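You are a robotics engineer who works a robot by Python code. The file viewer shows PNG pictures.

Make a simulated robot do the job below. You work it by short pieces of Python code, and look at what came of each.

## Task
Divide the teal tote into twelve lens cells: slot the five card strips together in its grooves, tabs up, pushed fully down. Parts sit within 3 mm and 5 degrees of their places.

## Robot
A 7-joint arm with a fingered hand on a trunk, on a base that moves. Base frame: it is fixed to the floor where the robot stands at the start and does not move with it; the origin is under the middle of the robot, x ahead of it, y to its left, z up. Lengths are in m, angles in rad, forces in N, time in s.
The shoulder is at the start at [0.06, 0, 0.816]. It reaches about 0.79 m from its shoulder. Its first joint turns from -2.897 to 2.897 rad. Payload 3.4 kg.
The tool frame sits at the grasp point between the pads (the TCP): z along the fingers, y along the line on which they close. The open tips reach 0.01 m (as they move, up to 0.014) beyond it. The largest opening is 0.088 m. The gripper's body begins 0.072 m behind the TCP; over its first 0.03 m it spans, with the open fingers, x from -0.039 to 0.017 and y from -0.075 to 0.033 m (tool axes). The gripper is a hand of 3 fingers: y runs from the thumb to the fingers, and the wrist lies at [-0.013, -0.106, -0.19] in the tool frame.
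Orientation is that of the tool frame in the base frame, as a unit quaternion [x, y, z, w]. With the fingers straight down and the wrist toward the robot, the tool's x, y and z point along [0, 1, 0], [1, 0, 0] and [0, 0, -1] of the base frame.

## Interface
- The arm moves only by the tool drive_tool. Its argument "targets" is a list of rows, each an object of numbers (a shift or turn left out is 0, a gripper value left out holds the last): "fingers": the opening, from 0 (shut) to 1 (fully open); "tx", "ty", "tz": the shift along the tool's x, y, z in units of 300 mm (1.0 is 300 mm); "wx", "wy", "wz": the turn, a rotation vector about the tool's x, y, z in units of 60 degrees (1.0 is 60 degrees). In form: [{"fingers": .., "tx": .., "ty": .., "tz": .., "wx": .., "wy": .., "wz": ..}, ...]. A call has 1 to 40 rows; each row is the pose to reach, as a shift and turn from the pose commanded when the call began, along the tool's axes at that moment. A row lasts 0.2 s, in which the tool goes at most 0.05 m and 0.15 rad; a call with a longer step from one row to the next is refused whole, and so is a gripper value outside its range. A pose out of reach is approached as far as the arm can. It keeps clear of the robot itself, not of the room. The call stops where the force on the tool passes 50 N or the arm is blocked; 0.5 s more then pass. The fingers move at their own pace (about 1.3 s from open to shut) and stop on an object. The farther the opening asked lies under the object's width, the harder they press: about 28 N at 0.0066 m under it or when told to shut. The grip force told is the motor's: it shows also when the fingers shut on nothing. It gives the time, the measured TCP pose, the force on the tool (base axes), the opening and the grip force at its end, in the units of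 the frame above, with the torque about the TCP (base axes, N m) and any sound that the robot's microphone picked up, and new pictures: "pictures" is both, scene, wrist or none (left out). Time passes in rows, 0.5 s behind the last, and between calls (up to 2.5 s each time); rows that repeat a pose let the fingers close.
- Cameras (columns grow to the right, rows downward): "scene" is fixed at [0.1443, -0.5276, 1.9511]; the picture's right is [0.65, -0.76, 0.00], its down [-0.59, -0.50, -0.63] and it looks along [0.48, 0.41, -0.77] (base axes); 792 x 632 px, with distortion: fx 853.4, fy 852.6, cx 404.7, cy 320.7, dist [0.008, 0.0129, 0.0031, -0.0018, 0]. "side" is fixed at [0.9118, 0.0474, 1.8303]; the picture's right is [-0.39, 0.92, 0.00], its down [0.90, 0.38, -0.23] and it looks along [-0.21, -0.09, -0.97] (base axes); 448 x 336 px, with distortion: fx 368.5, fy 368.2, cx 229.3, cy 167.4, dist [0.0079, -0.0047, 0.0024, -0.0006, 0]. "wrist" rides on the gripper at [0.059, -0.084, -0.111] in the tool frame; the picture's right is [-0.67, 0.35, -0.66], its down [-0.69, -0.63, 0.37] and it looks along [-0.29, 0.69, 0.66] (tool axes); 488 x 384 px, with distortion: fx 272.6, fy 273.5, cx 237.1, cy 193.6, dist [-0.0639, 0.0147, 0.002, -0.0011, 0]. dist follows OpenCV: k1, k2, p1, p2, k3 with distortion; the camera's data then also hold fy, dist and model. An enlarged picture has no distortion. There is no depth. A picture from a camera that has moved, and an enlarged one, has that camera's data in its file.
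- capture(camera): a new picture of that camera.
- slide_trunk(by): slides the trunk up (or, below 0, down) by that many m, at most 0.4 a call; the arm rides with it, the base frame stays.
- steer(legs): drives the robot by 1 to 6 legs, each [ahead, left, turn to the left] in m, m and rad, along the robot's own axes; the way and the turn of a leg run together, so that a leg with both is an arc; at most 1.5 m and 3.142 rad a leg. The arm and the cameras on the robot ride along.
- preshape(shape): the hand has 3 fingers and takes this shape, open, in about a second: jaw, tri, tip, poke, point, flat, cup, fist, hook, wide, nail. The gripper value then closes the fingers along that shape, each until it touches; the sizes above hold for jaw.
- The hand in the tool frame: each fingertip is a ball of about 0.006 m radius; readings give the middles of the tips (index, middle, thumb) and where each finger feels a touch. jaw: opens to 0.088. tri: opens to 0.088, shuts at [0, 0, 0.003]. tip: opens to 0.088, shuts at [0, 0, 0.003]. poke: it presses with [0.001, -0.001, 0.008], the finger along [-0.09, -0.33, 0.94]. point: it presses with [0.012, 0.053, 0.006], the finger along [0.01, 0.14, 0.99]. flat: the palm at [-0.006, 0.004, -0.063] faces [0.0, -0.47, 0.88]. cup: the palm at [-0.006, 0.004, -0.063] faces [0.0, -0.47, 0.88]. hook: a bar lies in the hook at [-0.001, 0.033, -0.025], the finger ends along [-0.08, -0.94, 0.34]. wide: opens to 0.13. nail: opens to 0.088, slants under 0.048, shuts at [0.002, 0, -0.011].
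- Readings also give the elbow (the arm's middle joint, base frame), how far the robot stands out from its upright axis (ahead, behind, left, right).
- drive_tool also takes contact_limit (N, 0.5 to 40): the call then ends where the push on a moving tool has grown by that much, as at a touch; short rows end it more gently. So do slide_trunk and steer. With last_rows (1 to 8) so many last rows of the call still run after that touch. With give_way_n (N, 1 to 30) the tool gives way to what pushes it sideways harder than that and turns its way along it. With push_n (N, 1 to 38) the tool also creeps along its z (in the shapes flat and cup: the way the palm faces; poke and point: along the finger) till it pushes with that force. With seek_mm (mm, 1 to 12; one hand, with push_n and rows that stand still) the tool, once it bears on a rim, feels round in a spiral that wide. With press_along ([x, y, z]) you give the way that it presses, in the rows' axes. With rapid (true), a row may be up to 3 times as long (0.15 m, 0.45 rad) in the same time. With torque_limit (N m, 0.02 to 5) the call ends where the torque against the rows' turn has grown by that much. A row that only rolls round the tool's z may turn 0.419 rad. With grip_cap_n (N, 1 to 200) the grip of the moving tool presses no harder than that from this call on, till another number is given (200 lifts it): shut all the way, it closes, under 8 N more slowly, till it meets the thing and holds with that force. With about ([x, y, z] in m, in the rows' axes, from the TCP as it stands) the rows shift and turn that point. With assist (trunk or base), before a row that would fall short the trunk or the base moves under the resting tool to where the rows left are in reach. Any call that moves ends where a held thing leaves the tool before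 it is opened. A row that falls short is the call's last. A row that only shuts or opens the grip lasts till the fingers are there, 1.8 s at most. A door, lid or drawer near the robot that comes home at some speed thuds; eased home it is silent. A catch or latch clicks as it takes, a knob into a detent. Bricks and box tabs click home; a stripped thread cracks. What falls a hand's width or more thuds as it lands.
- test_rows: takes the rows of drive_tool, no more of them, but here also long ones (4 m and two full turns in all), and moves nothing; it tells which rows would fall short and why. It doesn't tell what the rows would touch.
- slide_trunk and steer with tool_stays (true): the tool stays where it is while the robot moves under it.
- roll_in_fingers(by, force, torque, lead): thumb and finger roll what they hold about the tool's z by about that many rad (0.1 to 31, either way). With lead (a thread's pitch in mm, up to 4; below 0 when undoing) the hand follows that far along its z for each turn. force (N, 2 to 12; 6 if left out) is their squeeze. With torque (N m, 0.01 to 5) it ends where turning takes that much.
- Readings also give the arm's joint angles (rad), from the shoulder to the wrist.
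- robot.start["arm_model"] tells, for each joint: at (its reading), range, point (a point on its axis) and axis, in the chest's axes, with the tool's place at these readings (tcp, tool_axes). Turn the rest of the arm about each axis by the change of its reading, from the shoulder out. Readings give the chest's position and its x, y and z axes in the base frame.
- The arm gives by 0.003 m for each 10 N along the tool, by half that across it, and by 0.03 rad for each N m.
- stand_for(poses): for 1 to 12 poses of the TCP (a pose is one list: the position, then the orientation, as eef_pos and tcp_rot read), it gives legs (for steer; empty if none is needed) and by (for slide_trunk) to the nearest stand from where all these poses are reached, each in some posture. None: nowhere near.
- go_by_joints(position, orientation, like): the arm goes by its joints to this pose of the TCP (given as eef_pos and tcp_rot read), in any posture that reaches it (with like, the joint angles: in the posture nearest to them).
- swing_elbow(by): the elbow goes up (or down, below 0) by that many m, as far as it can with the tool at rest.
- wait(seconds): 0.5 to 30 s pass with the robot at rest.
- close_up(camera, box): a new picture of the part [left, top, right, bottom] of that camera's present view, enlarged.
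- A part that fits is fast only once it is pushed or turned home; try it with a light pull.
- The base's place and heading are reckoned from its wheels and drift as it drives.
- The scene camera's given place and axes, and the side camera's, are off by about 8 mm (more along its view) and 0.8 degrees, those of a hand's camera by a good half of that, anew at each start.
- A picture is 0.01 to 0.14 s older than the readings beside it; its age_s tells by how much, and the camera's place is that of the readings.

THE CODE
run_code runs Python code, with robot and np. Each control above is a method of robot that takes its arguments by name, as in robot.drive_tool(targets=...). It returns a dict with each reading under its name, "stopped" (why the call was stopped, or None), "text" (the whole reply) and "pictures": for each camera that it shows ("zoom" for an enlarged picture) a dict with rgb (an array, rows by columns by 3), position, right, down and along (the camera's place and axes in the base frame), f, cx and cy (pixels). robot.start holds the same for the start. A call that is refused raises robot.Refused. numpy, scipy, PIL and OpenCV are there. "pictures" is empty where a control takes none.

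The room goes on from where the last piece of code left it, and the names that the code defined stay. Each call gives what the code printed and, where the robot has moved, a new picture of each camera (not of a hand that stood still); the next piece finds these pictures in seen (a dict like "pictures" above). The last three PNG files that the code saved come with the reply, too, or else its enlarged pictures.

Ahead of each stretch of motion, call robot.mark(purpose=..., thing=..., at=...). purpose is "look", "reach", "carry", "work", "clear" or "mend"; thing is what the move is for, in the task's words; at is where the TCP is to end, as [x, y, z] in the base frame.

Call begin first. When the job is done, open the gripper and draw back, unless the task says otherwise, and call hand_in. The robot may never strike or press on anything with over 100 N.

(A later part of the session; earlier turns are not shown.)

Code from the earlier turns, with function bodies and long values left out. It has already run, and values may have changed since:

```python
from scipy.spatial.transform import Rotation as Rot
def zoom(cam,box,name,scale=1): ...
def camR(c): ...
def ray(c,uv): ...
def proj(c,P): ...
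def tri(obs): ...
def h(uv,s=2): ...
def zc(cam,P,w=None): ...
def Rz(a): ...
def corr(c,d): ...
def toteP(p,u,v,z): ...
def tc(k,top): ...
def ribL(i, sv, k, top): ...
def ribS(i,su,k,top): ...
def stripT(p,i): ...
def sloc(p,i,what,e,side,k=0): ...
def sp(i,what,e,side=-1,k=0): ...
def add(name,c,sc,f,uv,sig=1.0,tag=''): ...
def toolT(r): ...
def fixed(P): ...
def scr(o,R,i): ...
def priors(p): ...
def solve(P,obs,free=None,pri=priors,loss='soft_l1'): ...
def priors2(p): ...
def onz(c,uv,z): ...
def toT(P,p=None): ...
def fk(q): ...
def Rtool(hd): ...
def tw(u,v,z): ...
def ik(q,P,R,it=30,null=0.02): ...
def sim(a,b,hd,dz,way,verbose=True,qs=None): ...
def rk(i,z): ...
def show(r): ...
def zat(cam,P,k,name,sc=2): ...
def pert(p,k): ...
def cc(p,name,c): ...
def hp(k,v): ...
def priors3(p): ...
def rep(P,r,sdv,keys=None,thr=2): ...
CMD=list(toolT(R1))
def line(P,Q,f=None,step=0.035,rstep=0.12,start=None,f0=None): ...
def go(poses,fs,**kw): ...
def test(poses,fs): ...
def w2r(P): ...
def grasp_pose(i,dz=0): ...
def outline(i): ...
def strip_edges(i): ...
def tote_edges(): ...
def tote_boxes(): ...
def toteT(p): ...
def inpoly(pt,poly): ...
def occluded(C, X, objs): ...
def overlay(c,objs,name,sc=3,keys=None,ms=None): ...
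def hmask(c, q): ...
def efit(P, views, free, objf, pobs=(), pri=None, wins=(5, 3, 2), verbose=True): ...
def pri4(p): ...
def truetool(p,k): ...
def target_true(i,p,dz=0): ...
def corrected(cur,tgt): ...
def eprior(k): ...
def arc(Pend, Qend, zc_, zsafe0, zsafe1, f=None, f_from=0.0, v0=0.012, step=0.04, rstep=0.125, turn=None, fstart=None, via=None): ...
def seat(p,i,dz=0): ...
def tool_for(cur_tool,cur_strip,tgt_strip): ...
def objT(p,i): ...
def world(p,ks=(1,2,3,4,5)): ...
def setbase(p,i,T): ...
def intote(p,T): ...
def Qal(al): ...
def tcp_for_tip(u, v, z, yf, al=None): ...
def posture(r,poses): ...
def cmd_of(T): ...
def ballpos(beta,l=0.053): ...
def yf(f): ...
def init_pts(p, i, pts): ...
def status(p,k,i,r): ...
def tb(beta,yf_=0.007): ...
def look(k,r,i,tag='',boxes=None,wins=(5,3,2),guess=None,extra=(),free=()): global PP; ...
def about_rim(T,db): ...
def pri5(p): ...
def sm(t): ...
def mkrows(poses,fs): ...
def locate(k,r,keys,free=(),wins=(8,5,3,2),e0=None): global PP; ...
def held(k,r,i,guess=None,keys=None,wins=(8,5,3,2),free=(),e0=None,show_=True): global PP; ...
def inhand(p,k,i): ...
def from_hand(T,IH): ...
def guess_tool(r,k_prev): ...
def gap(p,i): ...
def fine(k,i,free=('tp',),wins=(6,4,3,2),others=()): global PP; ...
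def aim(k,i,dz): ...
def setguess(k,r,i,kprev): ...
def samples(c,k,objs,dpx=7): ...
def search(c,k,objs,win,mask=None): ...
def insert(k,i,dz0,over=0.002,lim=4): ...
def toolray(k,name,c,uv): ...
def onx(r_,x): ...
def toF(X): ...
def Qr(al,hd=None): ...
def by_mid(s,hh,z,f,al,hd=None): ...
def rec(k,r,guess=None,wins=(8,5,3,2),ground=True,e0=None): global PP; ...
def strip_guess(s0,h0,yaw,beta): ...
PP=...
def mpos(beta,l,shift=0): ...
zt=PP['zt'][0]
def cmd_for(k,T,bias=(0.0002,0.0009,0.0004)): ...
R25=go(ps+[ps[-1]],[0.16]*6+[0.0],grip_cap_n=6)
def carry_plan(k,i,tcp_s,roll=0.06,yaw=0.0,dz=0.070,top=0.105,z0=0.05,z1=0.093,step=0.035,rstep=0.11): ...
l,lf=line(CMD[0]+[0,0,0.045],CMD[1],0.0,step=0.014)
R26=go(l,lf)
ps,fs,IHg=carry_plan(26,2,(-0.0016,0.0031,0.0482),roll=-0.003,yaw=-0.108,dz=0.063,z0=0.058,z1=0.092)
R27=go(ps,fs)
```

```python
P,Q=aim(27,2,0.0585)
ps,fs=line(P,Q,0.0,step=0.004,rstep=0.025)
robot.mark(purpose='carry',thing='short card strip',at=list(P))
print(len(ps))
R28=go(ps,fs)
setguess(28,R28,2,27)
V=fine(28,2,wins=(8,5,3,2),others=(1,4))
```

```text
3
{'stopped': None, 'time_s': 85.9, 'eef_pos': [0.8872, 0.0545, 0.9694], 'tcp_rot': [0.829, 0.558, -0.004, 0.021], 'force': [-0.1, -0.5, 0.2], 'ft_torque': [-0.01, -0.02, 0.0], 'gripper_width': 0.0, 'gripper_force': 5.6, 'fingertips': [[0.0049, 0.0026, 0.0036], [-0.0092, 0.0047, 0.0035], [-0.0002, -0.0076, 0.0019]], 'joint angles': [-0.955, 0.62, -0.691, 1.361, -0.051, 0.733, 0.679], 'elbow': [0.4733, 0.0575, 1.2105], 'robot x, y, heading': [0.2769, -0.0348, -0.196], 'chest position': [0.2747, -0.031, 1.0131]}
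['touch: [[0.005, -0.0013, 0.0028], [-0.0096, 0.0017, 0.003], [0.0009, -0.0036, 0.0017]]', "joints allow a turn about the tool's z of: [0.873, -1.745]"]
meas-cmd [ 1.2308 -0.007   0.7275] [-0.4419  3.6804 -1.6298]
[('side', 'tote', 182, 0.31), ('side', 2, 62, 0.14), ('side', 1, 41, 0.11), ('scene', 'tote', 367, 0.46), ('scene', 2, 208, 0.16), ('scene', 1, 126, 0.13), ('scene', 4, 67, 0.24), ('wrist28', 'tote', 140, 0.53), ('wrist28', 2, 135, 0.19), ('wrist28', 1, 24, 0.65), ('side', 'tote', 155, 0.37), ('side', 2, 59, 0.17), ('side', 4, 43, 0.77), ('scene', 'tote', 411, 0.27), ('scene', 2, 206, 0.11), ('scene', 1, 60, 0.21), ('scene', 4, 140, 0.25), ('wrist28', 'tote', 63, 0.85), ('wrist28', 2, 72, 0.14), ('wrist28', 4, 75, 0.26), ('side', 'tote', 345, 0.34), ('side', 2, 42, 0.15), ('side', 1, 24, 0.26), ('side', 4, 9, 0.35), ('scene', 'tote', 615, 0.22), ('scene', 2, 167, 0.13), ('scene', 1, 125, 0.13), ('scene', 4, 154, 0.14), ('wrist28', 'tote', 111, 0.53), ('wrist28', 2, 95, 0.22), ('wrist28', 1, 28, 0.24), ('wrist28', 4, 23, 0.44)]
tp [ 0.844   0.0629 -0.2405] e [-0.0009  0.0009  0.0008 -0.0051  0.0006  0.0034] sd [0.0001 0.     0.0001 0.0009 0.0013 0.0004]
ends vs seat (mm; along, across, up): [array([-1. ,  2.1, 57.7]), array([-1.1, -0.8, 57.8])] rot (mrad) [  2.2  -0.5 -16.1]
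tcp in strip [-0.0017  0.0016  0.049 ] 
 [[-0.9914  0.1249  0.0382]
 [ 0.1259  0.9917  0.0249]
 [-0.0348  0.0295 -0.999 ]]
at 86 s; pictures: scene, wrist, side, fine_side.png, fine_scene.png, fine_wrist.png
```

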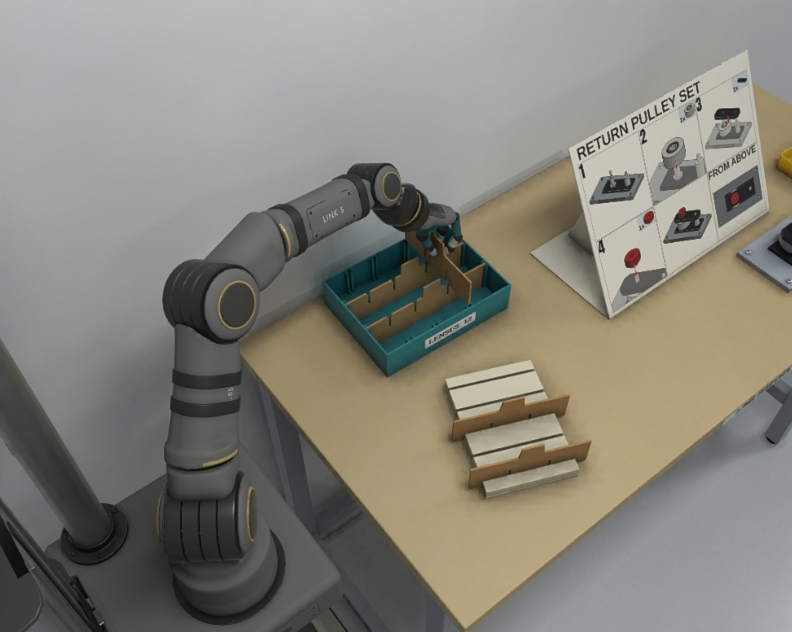

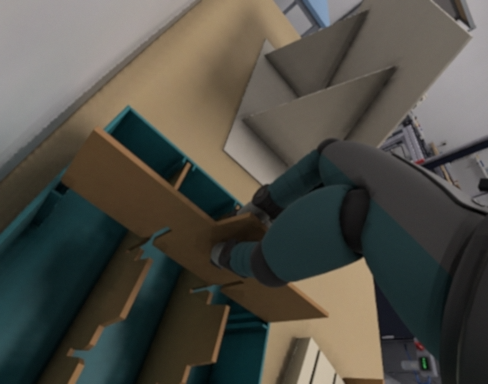

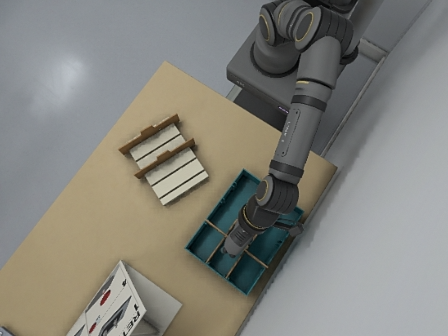

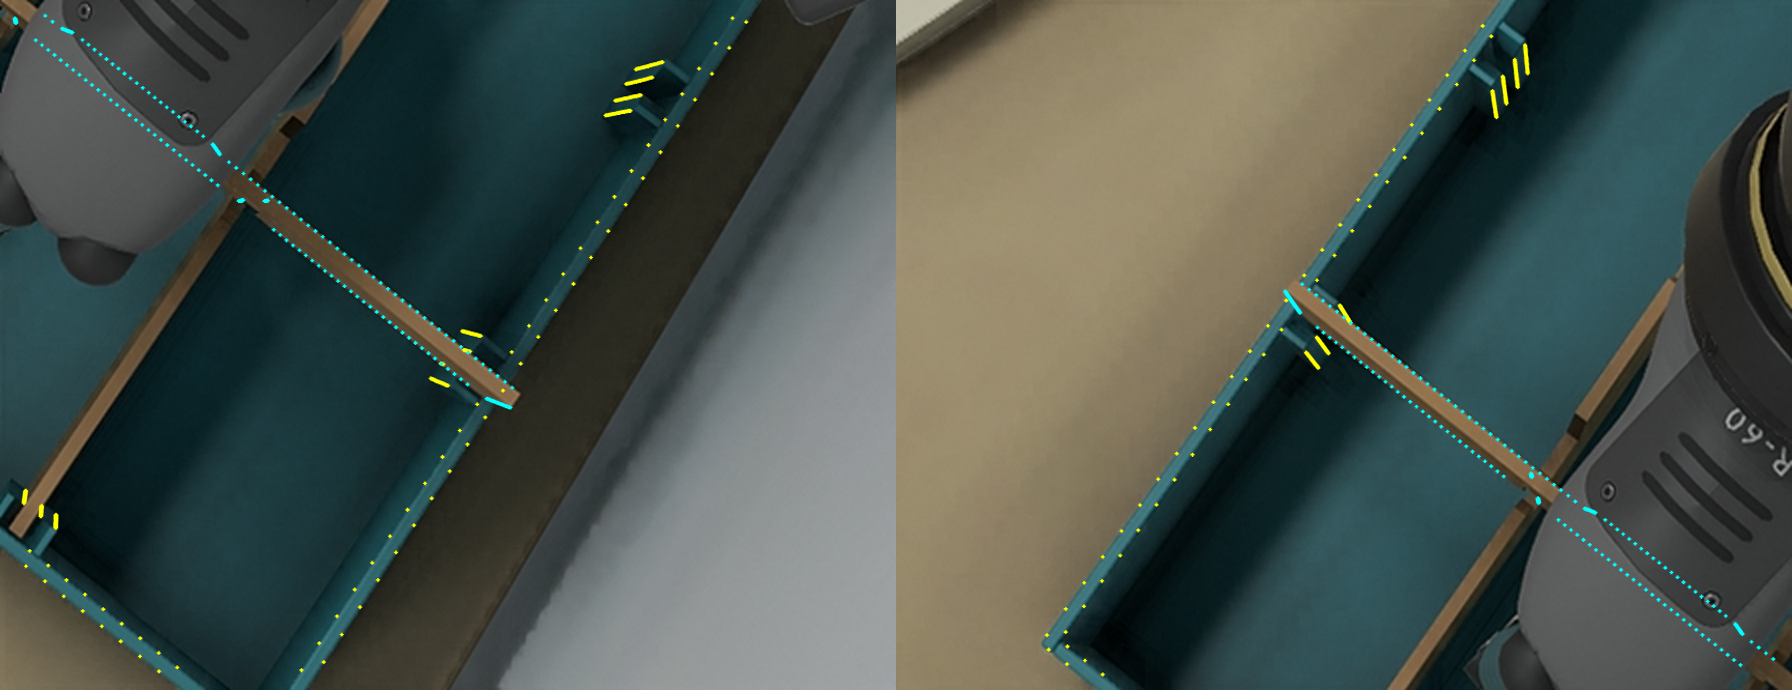

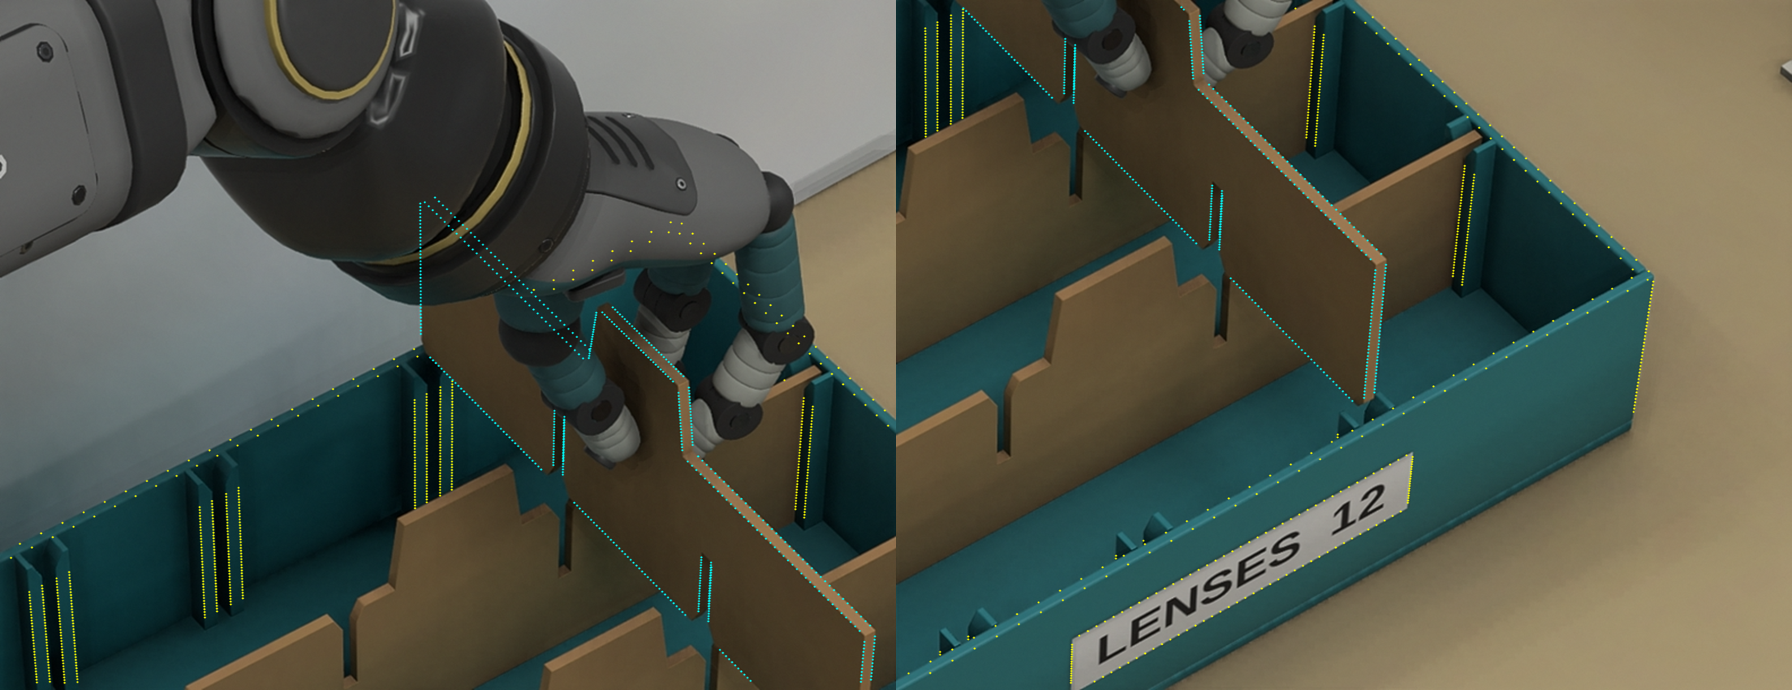

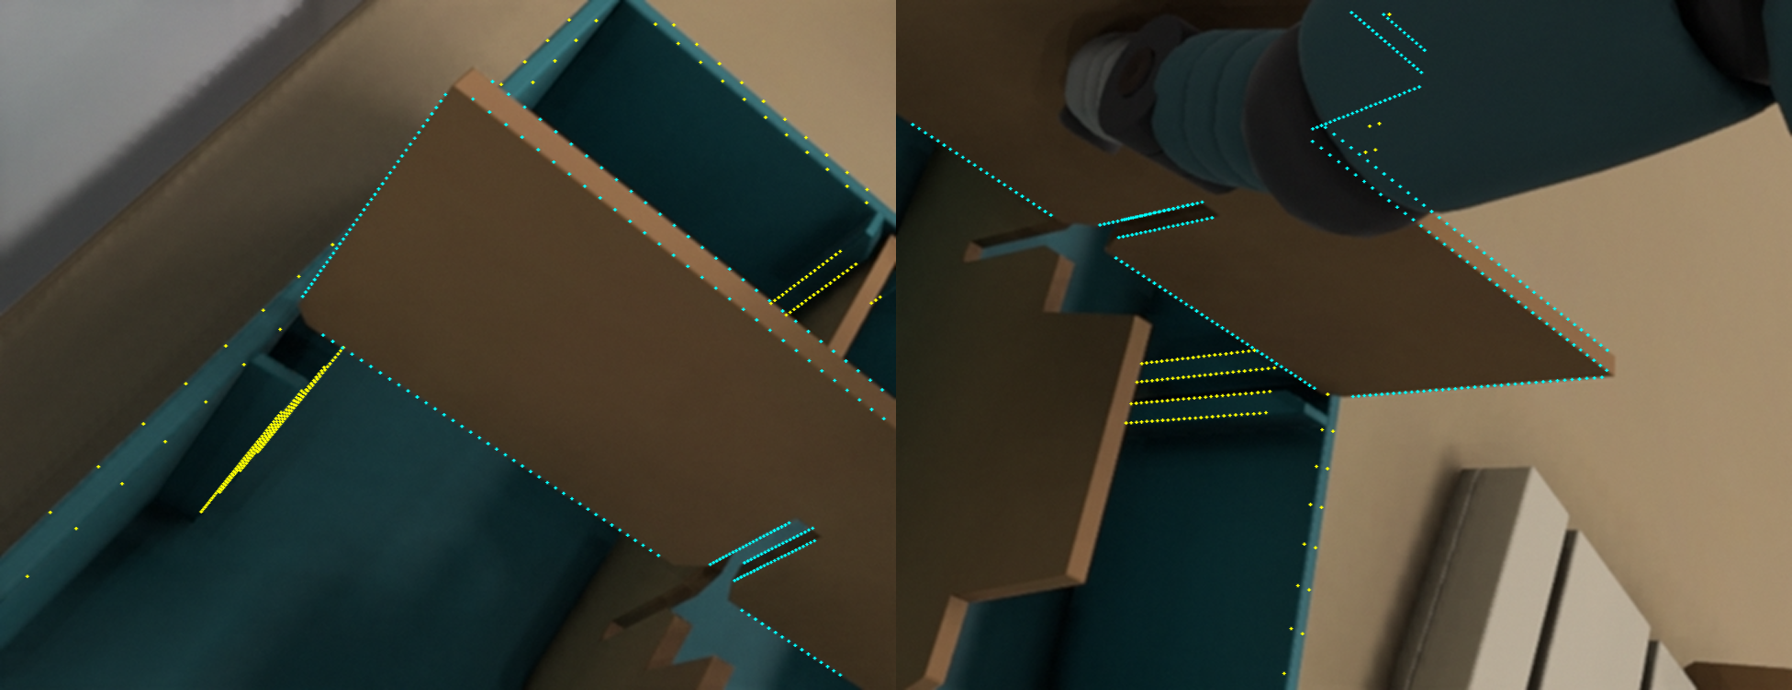

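```python
R29=insert(28,2,0.058)
setguess(29,R29,2,28)
V=fine(29,2,wins=(8,5,3,2),others=(1,4),free=('tp','f1','f4'))
gap(PP,1); gap(PP,4)
```

```text
{'stopped': None, 'time_s': 89.5, 'eef_pos': [0.8857, 0.0533, 0.9111], 'tcp_rot': [0.826, 0.564, -0.005, 0.021], 'force': [-0.3, -0.7, 2.3], 'ft_torque': [0.0, -0.02, -0.01], 'gripper_width': 0.0, 'gripper_force': 6.0, 'fingertips': [[0.0049, 0.0026, 0.0036], [-0.0104, 0.0054, 0.0032], [-0.0002, -0.0076, 0.0019]], 'joint angles': [-0.955, 0.688, -0.674, 1.461, -0.045, 0.574, 0.716], 'elbow': [0.4831, 0.0715, 1.1991], 'robot x, y, heading': [0.2769, -0.0348, -0.196], 'chest position': [0.2746, -0.031, 1.0131]}
['touch: [[0.0047, -0.0008, 0.0032], [-0.0105, 0.0007, 0.003], [0.0009, -0.0034, 0.002]]', "joints allow a turn about the tool's z of: [1.047, -1.92]"]
meas-cmd [ 0.5457 -0.3259  2.1869] [-2.7449  3.6174 -4.5031]
[('side', 'tote', 197, 0.3), ('side', 2, 28, 0.05), ('side', 1, 65, 0.31), ('side', 4, 12, 0.77), ('scene', 'tote', 334, 0.35), ('scene', 2, 83, 0.2), ('scene', 1, 126, 0.19), ('scene', 4, 191, 0.34), ('wrist29', 'tote', 76, 0.24), ('wrist29', 2, 28, 0.14), ('wrist29', 1, 4, 1.61), ('side', 'tote', 155, 0.37), ('side', 2, 28, 0.2), ('side', 1, 4, 0.44), ('side', 4, 48, 0.13), ('scene', 'tote', 262, 0.18), ('scene', 2, 63, 0.19), ('scene', 1, 1, 0.26), ('scene', 4, 179, 0.15), ('wrist29', 'tote', 14, 1.55), ('wrist29', 2, 11, 0.52), ('wrist29', 1, 28, 0.22), ('wrist29', 4, 79, 0.27), ('side', 'tote', 356, 0.33), ('side', 2, 12, 0.08), ('side', 1, 13, 0.48), ('side', 4, 11, 0.54), ('scene', 'tote', 558, 0.2), ('scene', 2, 64, 0.23), ('scene', 1, 92, 0.28), ('scene', 4, 201, 0.18), ('wrist29', 'tote', 104, 0.3), ('wrist29', 2, 26, 0.1), ('wrist29', 1, 50, 0.25), ('wrist29', 4, 21, 0.19)]
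tp [ 0.844   0.0629 -0.2407] e [-0.0007  0.0007 -0.0008  0.0018  0.0084  0.0048] sd [0.0002 0.0002 0.0001 0.0031 0.0026 0.001 ]
ends vs seat (mm; along, across, up): [array([ 0.4, -1.2, -4.8]), array([ 0.4, -1.3, -5.2])] rot (mrad) [-26.7   2.4  -0.5]
tcp in strip [-0.0016  0.0011  0.0518] 
 [[-0.9913  0.1258  0.0381]
 [ 0.1274  0.9909  0.0428]
 [-0.0323  0.0473 -0.9984]]
ends vs seat (mm; along, across, up): [array([ 0.1, -1.2, -0.8]), array([0.1, 0.1, 0.1])] rot (mrad) [-6.6 -3.9  5.2]
ends vs seat (mm; along, across, up): [array([ 0.2, -0.1,  0.1]), array([ 0.2,  0.4, -0.7])] rot (mrad) [-5.8  3.3  2.1]
at 90 s; pictures: scene, wrist, side, fine_side.png, fine_scene.png, fine_wrist.png
```

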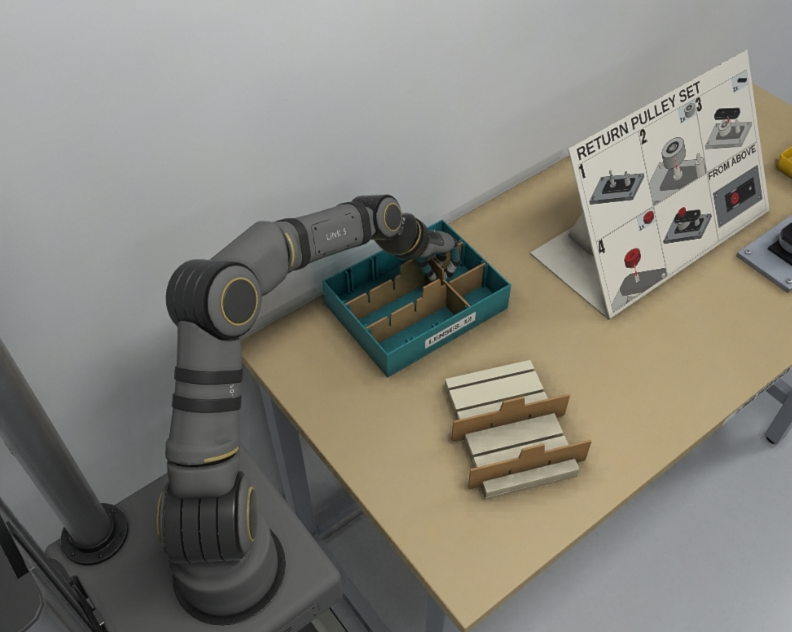

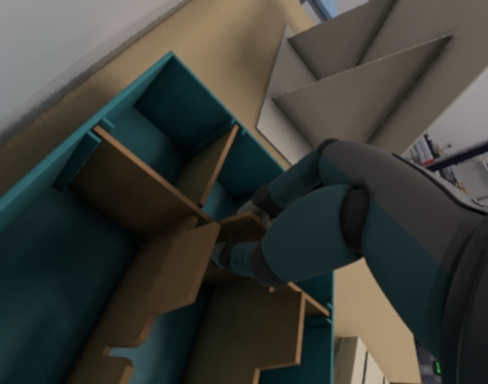

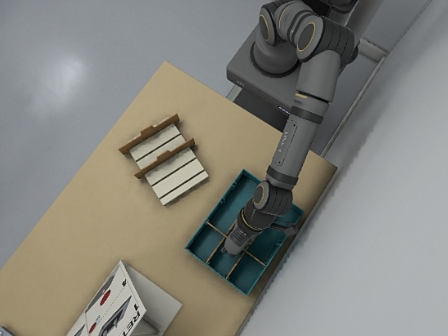

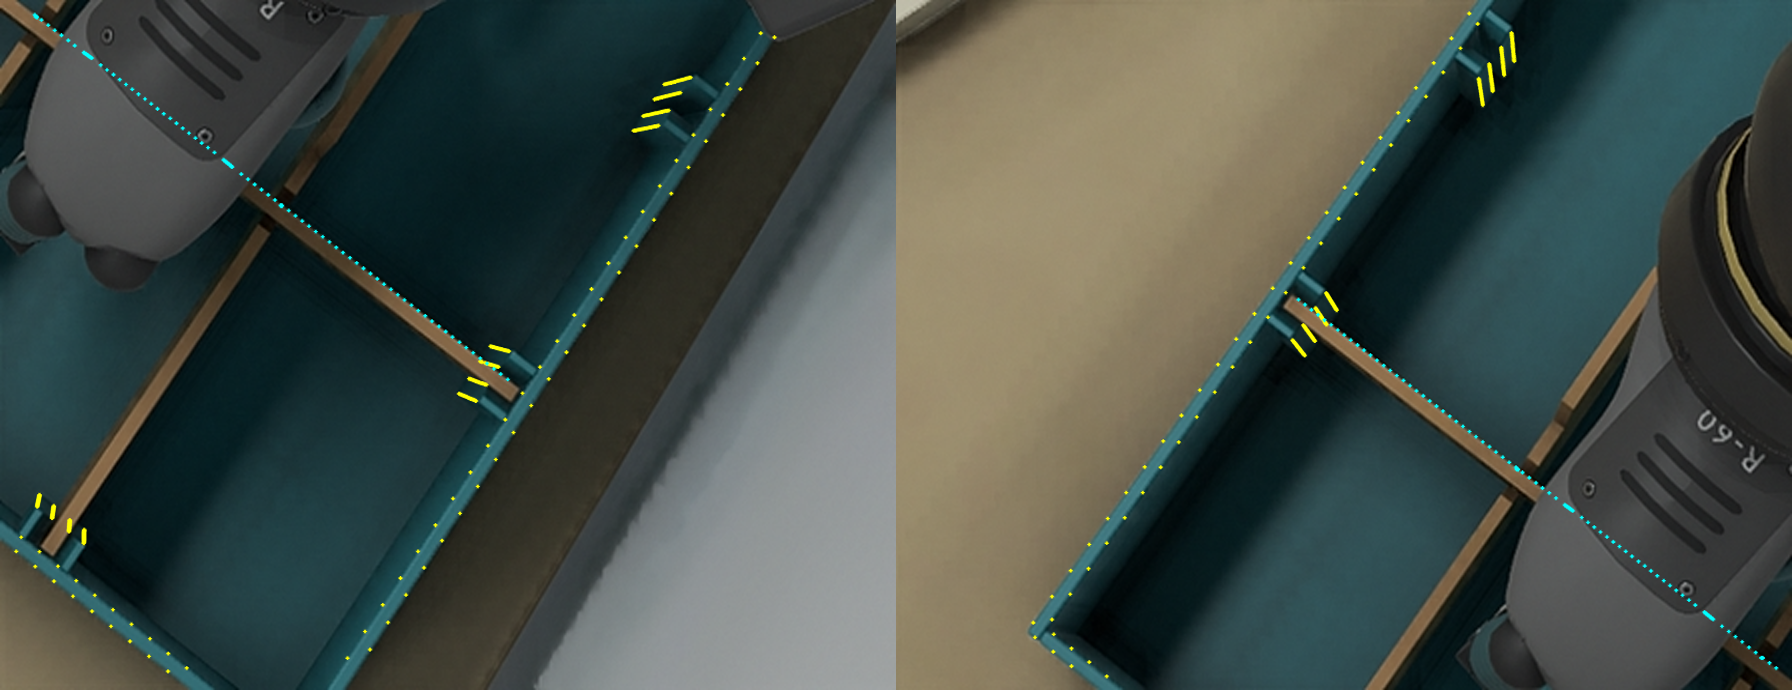

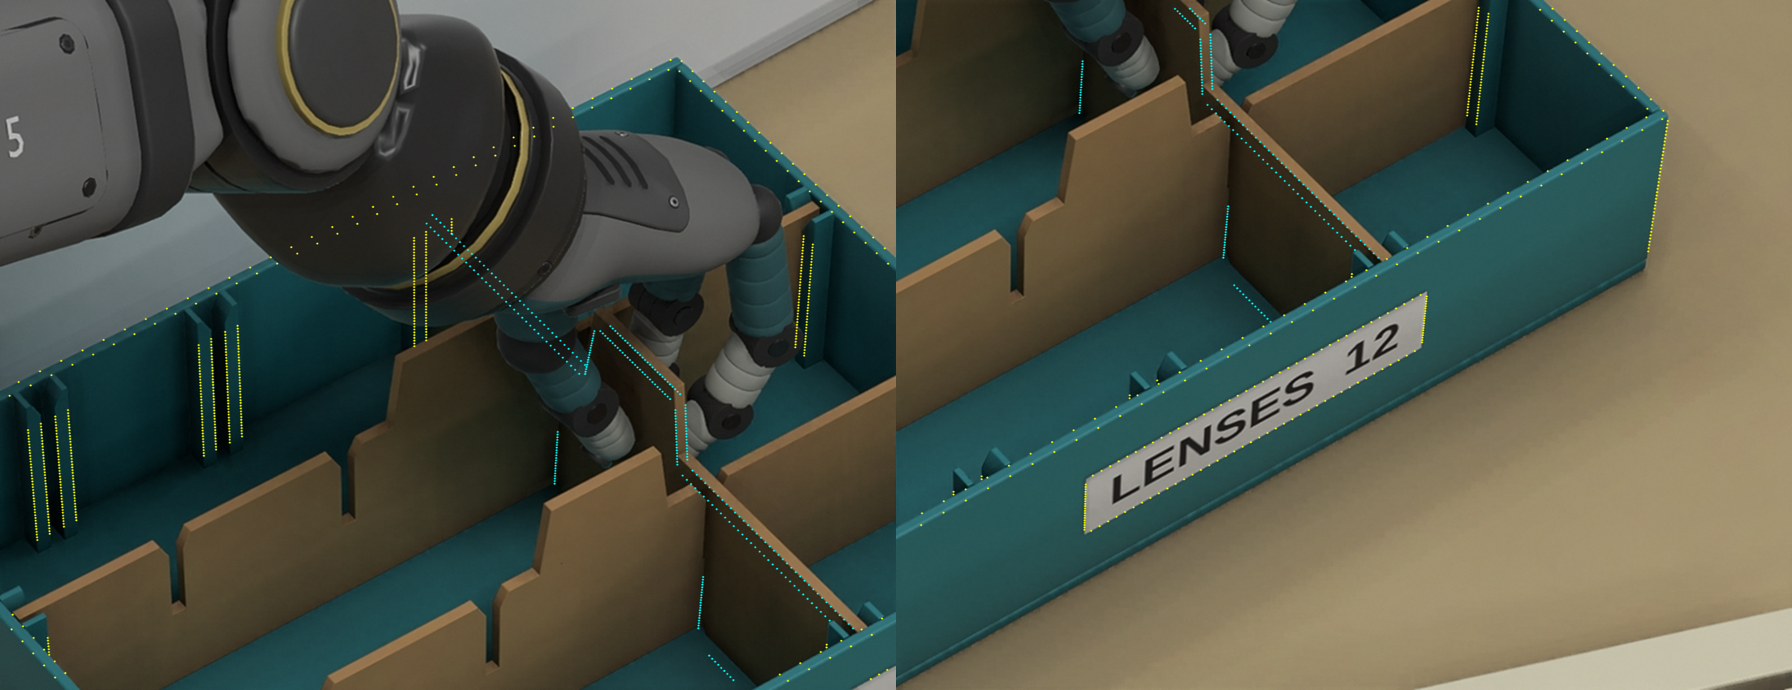

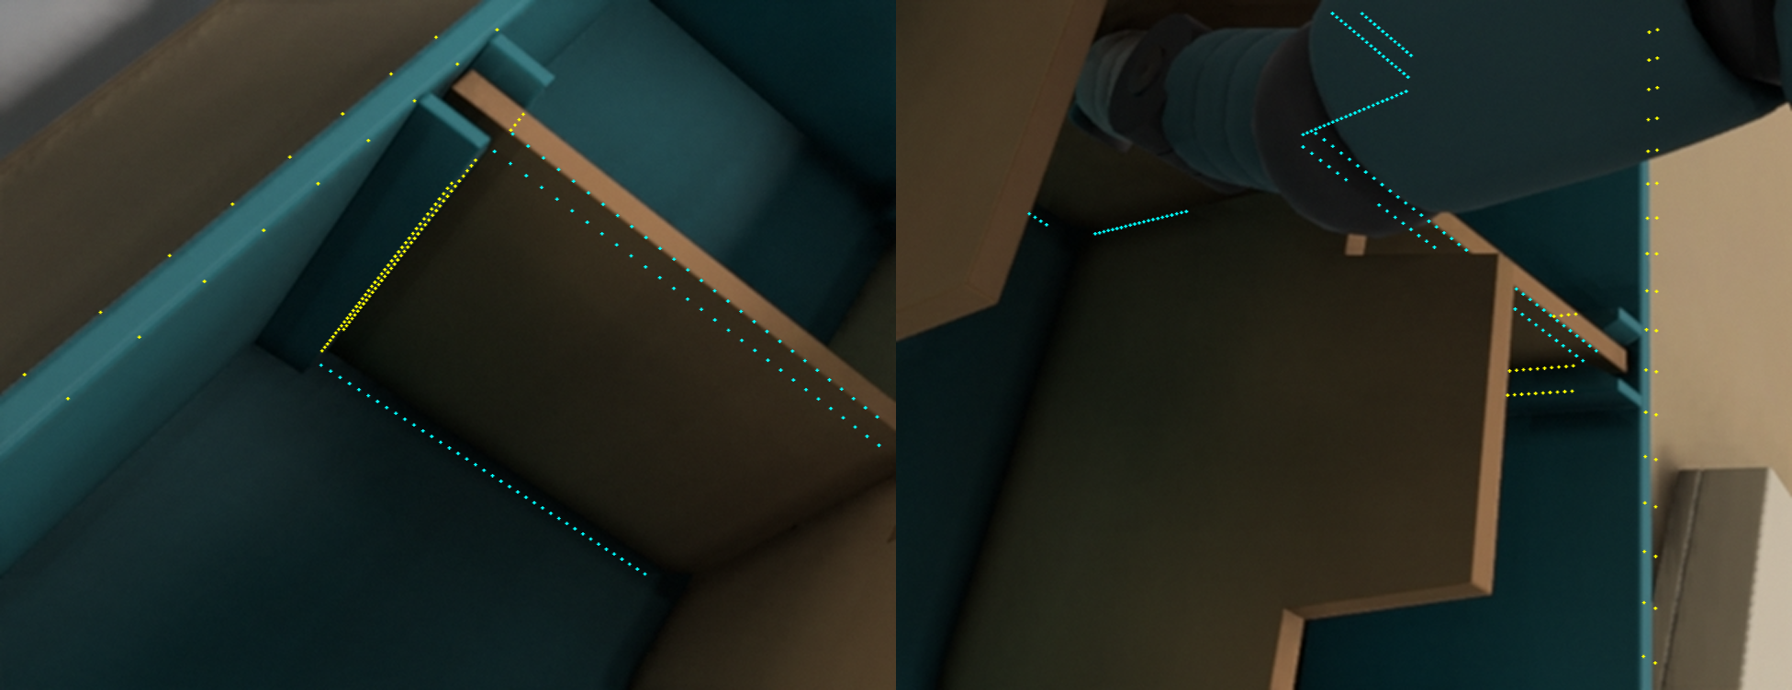

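```python
PP['e29']=PP['e28'].copy()
for j in (1,2,4): setbase(PP,j,seat(PP,j,0))
V=fine(29,2,wins=(4,3,2),others=(1,4),free=('f1','f4'))
gap(PP,1); gap(PP,4)
```

```text
[('side', 'tote', 207, 0.33), ('side', 2, 29, 0.05), ('side', 1, 51, 0.09), ('side', 4, 9, 1.49), ('scene', 'tote', 333, 0.33), ('scene', 2, 143, 0.17), ('scene', 1, 123, 0.18), ('scene', 4, 190, 0.24), ('wrist29', 'tote', 74, 0.33), ('wrist29', 2, 56, 0.28), ('wrist29', 1, 4, 0.3), ('side', 'tote', 153, 0.36), ('side', 2, 30, 0.13), ('side', 1, 7, 0.53), ('side', 4, 48, 0.24), ('scene', 'tote', 260, 0.2), ('scene', 2, 110, 0.14), ('scene', 1, 1, 0.37), ('scene', 4, 181, 0.15), ('wrist29', 'tote', 24, 0.51), ('wrist29', 2, 27, 0.45), ('wrist29', 1, 32, 0.19), ('wrist29', 4, 78, 0.24), ('side', 'tote', 358, 0.34), ('side', 2, 15, 0.1), ('side', 1, 14, 0.23), ('side', 4, 10, 0.46), ('scene', 'tote', 559, 0.21), ('scene', 2, 105, 0.12), ('scene', 1, 90, 0.26), ('scene', 4, 200, 0.2), ('wrist29', 'tote', 115, 0.53), ('wrist29', 2, 48, 0.31), ('wrist29', 1, 48, 0.25), ('wrist29', 4, 22, 0.27)]
tp [ 0.844   0.0629 -0.2407] e [-0.0004  0.0007 -0.0002 -0.0035 -0.0024  0.0044] sd [0.0002 0.0002 0.0001 0.003  0.0024 0.0009]
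ends vs seat (mm; along, across, up): [array([ 0. , -0.7, -0.4]), array([ 0. , -0.8,  0. ])] rot (mrad) [-21.7  -2.3  -0.5]
tcp in strip [-0.0011  0.0013  0.0477] 
 [[-0.9914  0.1262  0.0359]
 [ 0.1279  0.9906  0.0495]
 [-0.0293  0.0537 -0.9981]]
ends vs seat (mm; along, across, up): [array([-0.2, -0.5, -0.3]), array([-0.2,  0.1, -0.2])] rot (mrad) [-0.9 -0.3  2.7]
ends vs seat (mm; along, across, up): [array([0.4, 0.1, 0. ]), array([ 0.3,  0.4, -0.5])] rot (mrad) [-4.2  2.2  1.3]
at 90 s; pictures: fine_side.png, fine_scene.png, fine_wrist.png
```

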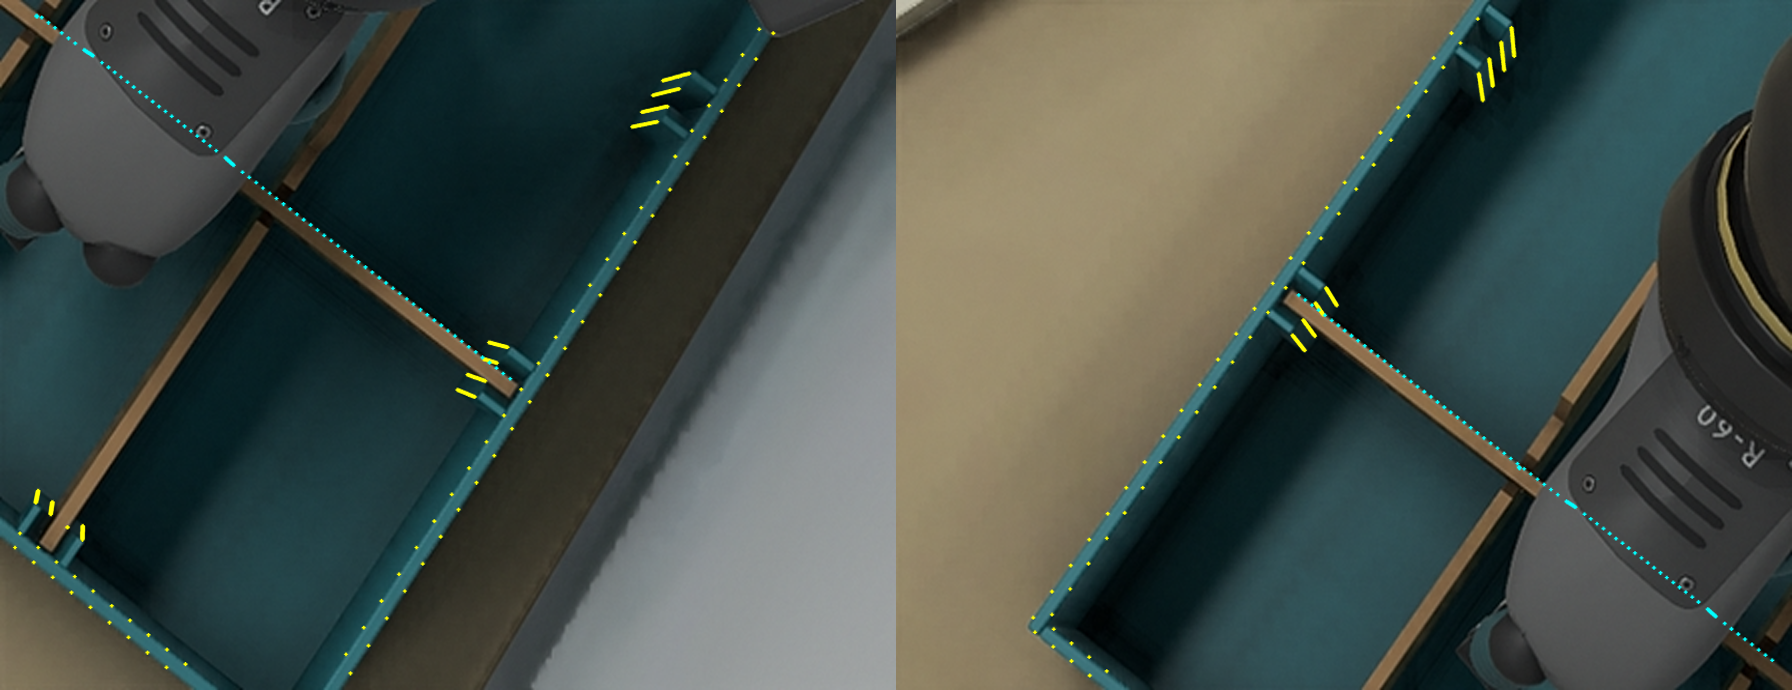

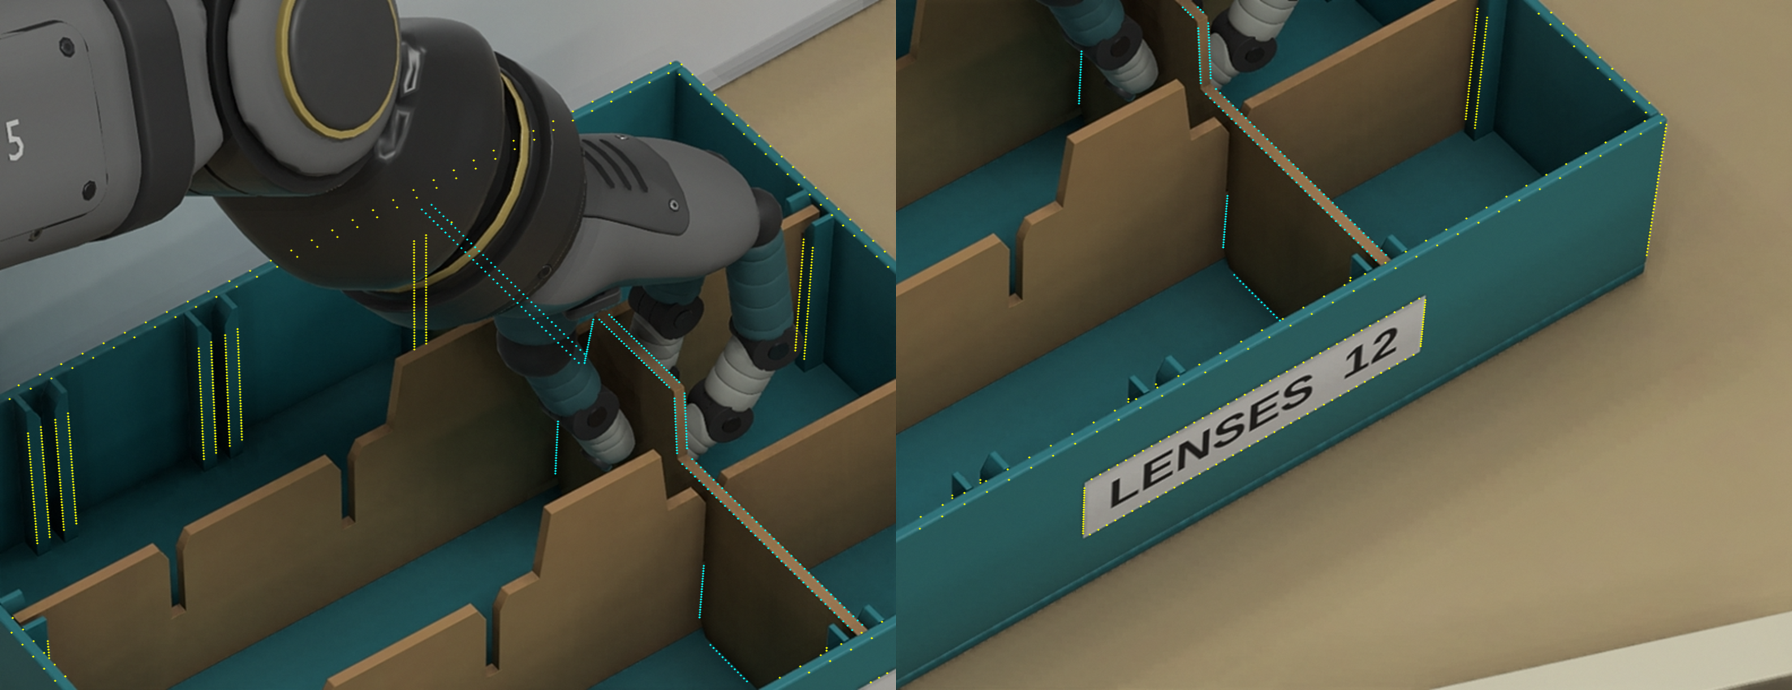

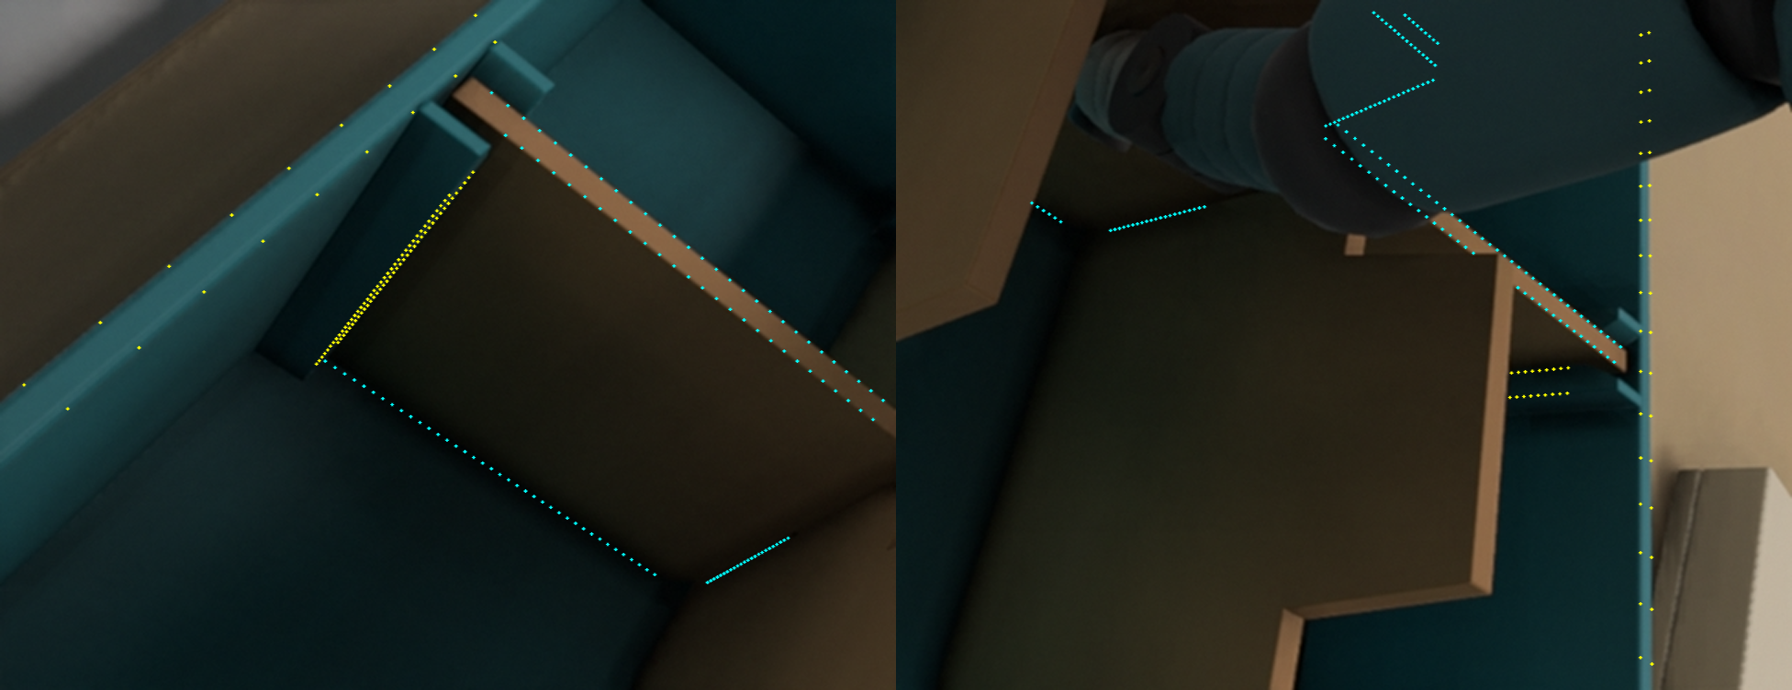

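```python
robot.mark(purpose='clear',thing='short card strip',at=list(CMD[0]+[0,0,0.045]))
r=go([(CMD[0]+[0,0,0.002],CMD[1])]*2+line(CMD[0]+[0,0,0.045],CMD[1],step=0.016)[0],[0.16]*6)
setbase(PP,2,objT(PP,2))
P,Q=cmd_for(26,target_true(3,PP,0.044),bias=(-0.001,0.001,0.001))
ps,fs=arc(P,Q,zt+0.12,zt+0.099,zt+0.104,f=0.16,v0=0.015,step=0.04)
test(ps,fs)
robot.mark(purpose='reach',thing='short card strip',at=list(target_true(3,PP)[0]))
R30=go(ps,fs)
setbase(PP,3,stripT(PP,3))
V=locate(30,R30,['tote',1,4,2,3,5],free=('f3',),e0=PP['e26'])
status(PP,30,3,R30); print('f3',PP['f3'])
```

```text
{'stopped': None, 'time_s': 91.3, 'eef_pos': [0.8859, 0.0529, 0.9547], 'tcp_rot': [0.826, 0.564, -0.004, 0.021], 'force': [0.6, 0.0, -0.1], 'ft_torque': [0.0, -0.05, 0.03], 'gripper_width': 0.0132, 'gripper_force': 0.1, 'fingertips': [[0.0055, 0.0131, 0.0017], [-0.01, 0.013, 0.0041], [0.0001, -0.014, 0.0026]], 'joint angles': [-0.948, 0.628, -0.677, 1.396, -0.056, 0.682, 0.681], 'elbow': [0.477, 0.0571, 1.2059], 'robot x, y, heading': [0.2769, -0.0348, -0.196], 'chest position': [0.2747, -0.031, 1.0131]}
["joints allow a turn about the tool's z of: [0.873, -1.745]"]
meas-cmd [ 0.7457 -0.7259  0.7869] [-1.6142  1.9692 -4.4614]
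every row is in reach
fingertips at the last pose, as now bent (base frame): [[0.753, -0.184, 0.953], [0.766, -0.192, 0.952], [0.742, -0.209, 0.953]]
{'stopped': None, 'time_s': 94.4, 'eef_pos': [0.7518, -0.1976, 0.9556], 'tcp_rot': [0.297, 0.955, 0.0, -0.002], 'force': [0.2, 0.1, 0.1], 'ft_torque': [-0.02, 0.02, 0.02], 'gripper_width': 0.0132, 'gripper_force': 0.0, 'fingertips': [[0.0055, 0.0131, 0.0017], [-0.01, 0.013, 0.0041], [0.0001, -0.014, 0.0026]], 'joint angles': [0.248, 0.459, -0.197, 1.51, 0.768, 1.297, -1.848], 'elbow': [0.4598, -0.1117, 1.2293], 'robot x, y, heading': [0.2769, -0.0348, -0.196], 'chest position': [0.2746, -0.0318, 1.0131]}
["joints allow a turn about the tool's z of: [1.222, -1.047]"]
meas-cmd [0.9159 0.7645 0.5335] [ 0.0902  0.8064 -7.3997]
n2 258.1 258.2 195.7 (385, 488, 3)
n4 393.4 377.9 96.4 (385, 488, 3)
n3 1276.1 465.7 225.7 (333, 448, 3)
[('wrist30', 'tote', 138, 0.42), ('wrist30', 1, 20, 0.21), ('wrist30', 4, 33, 0.22), ('wrist30', 2, 13, 0.13), ('wrist30', 3, 49, 0.13), ('wrist30', 5, 17, 0.09), ('wrist30', 'tote', 24, 0.24), ('wrist30', 3, 105, 0.13), ('wrist30', 5, 27, 0.12), ('side', 3, 52, 0.12), ('side', 5, 48, 0.15)]
e [ 0.0008  0.0003 -0.0002 -0.0008 -0.0029 -0.    ] [0.0003 0.0001 0.0005 0.0022 0.0027 0.0011]
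strip in tote [-0.0287 -0.2757  0.0051] 
 [[ 0.9384  0.3454  0.0002]
 [-0.3454  0.9384  0.0004]
 [-0.0001 -0.0005  1.    ]]
tool axes in strip
 [[-1.      0.0097 -0.0009]
 [ 0.0097  1.      0.0003]
 [ 0.0009  0.0003 -1.    ]] 
tcp in strip [0.0007 0.0015 0.0899]  tcp in tote [-0.0275 -0.2745  0.0949]
tip in strip [-0.0046  0.0147  0.0882] tote [-0.028  -0.2603  0.0932]
tip in strip [0.0109 0.0144 0.0858] tote [-0.0135 -0.2659  0.0908]
tip in strip [ 0.0005 -0.0125  0.0873] tote [-0.0325 -0.2876  0.0923]
f3 [0.     0.0001 0.0003 0.0009 0.0004 0.001 ]
at 94 s; pictures: scene, wrist, side, n4.png, n3.png, n2.png
```

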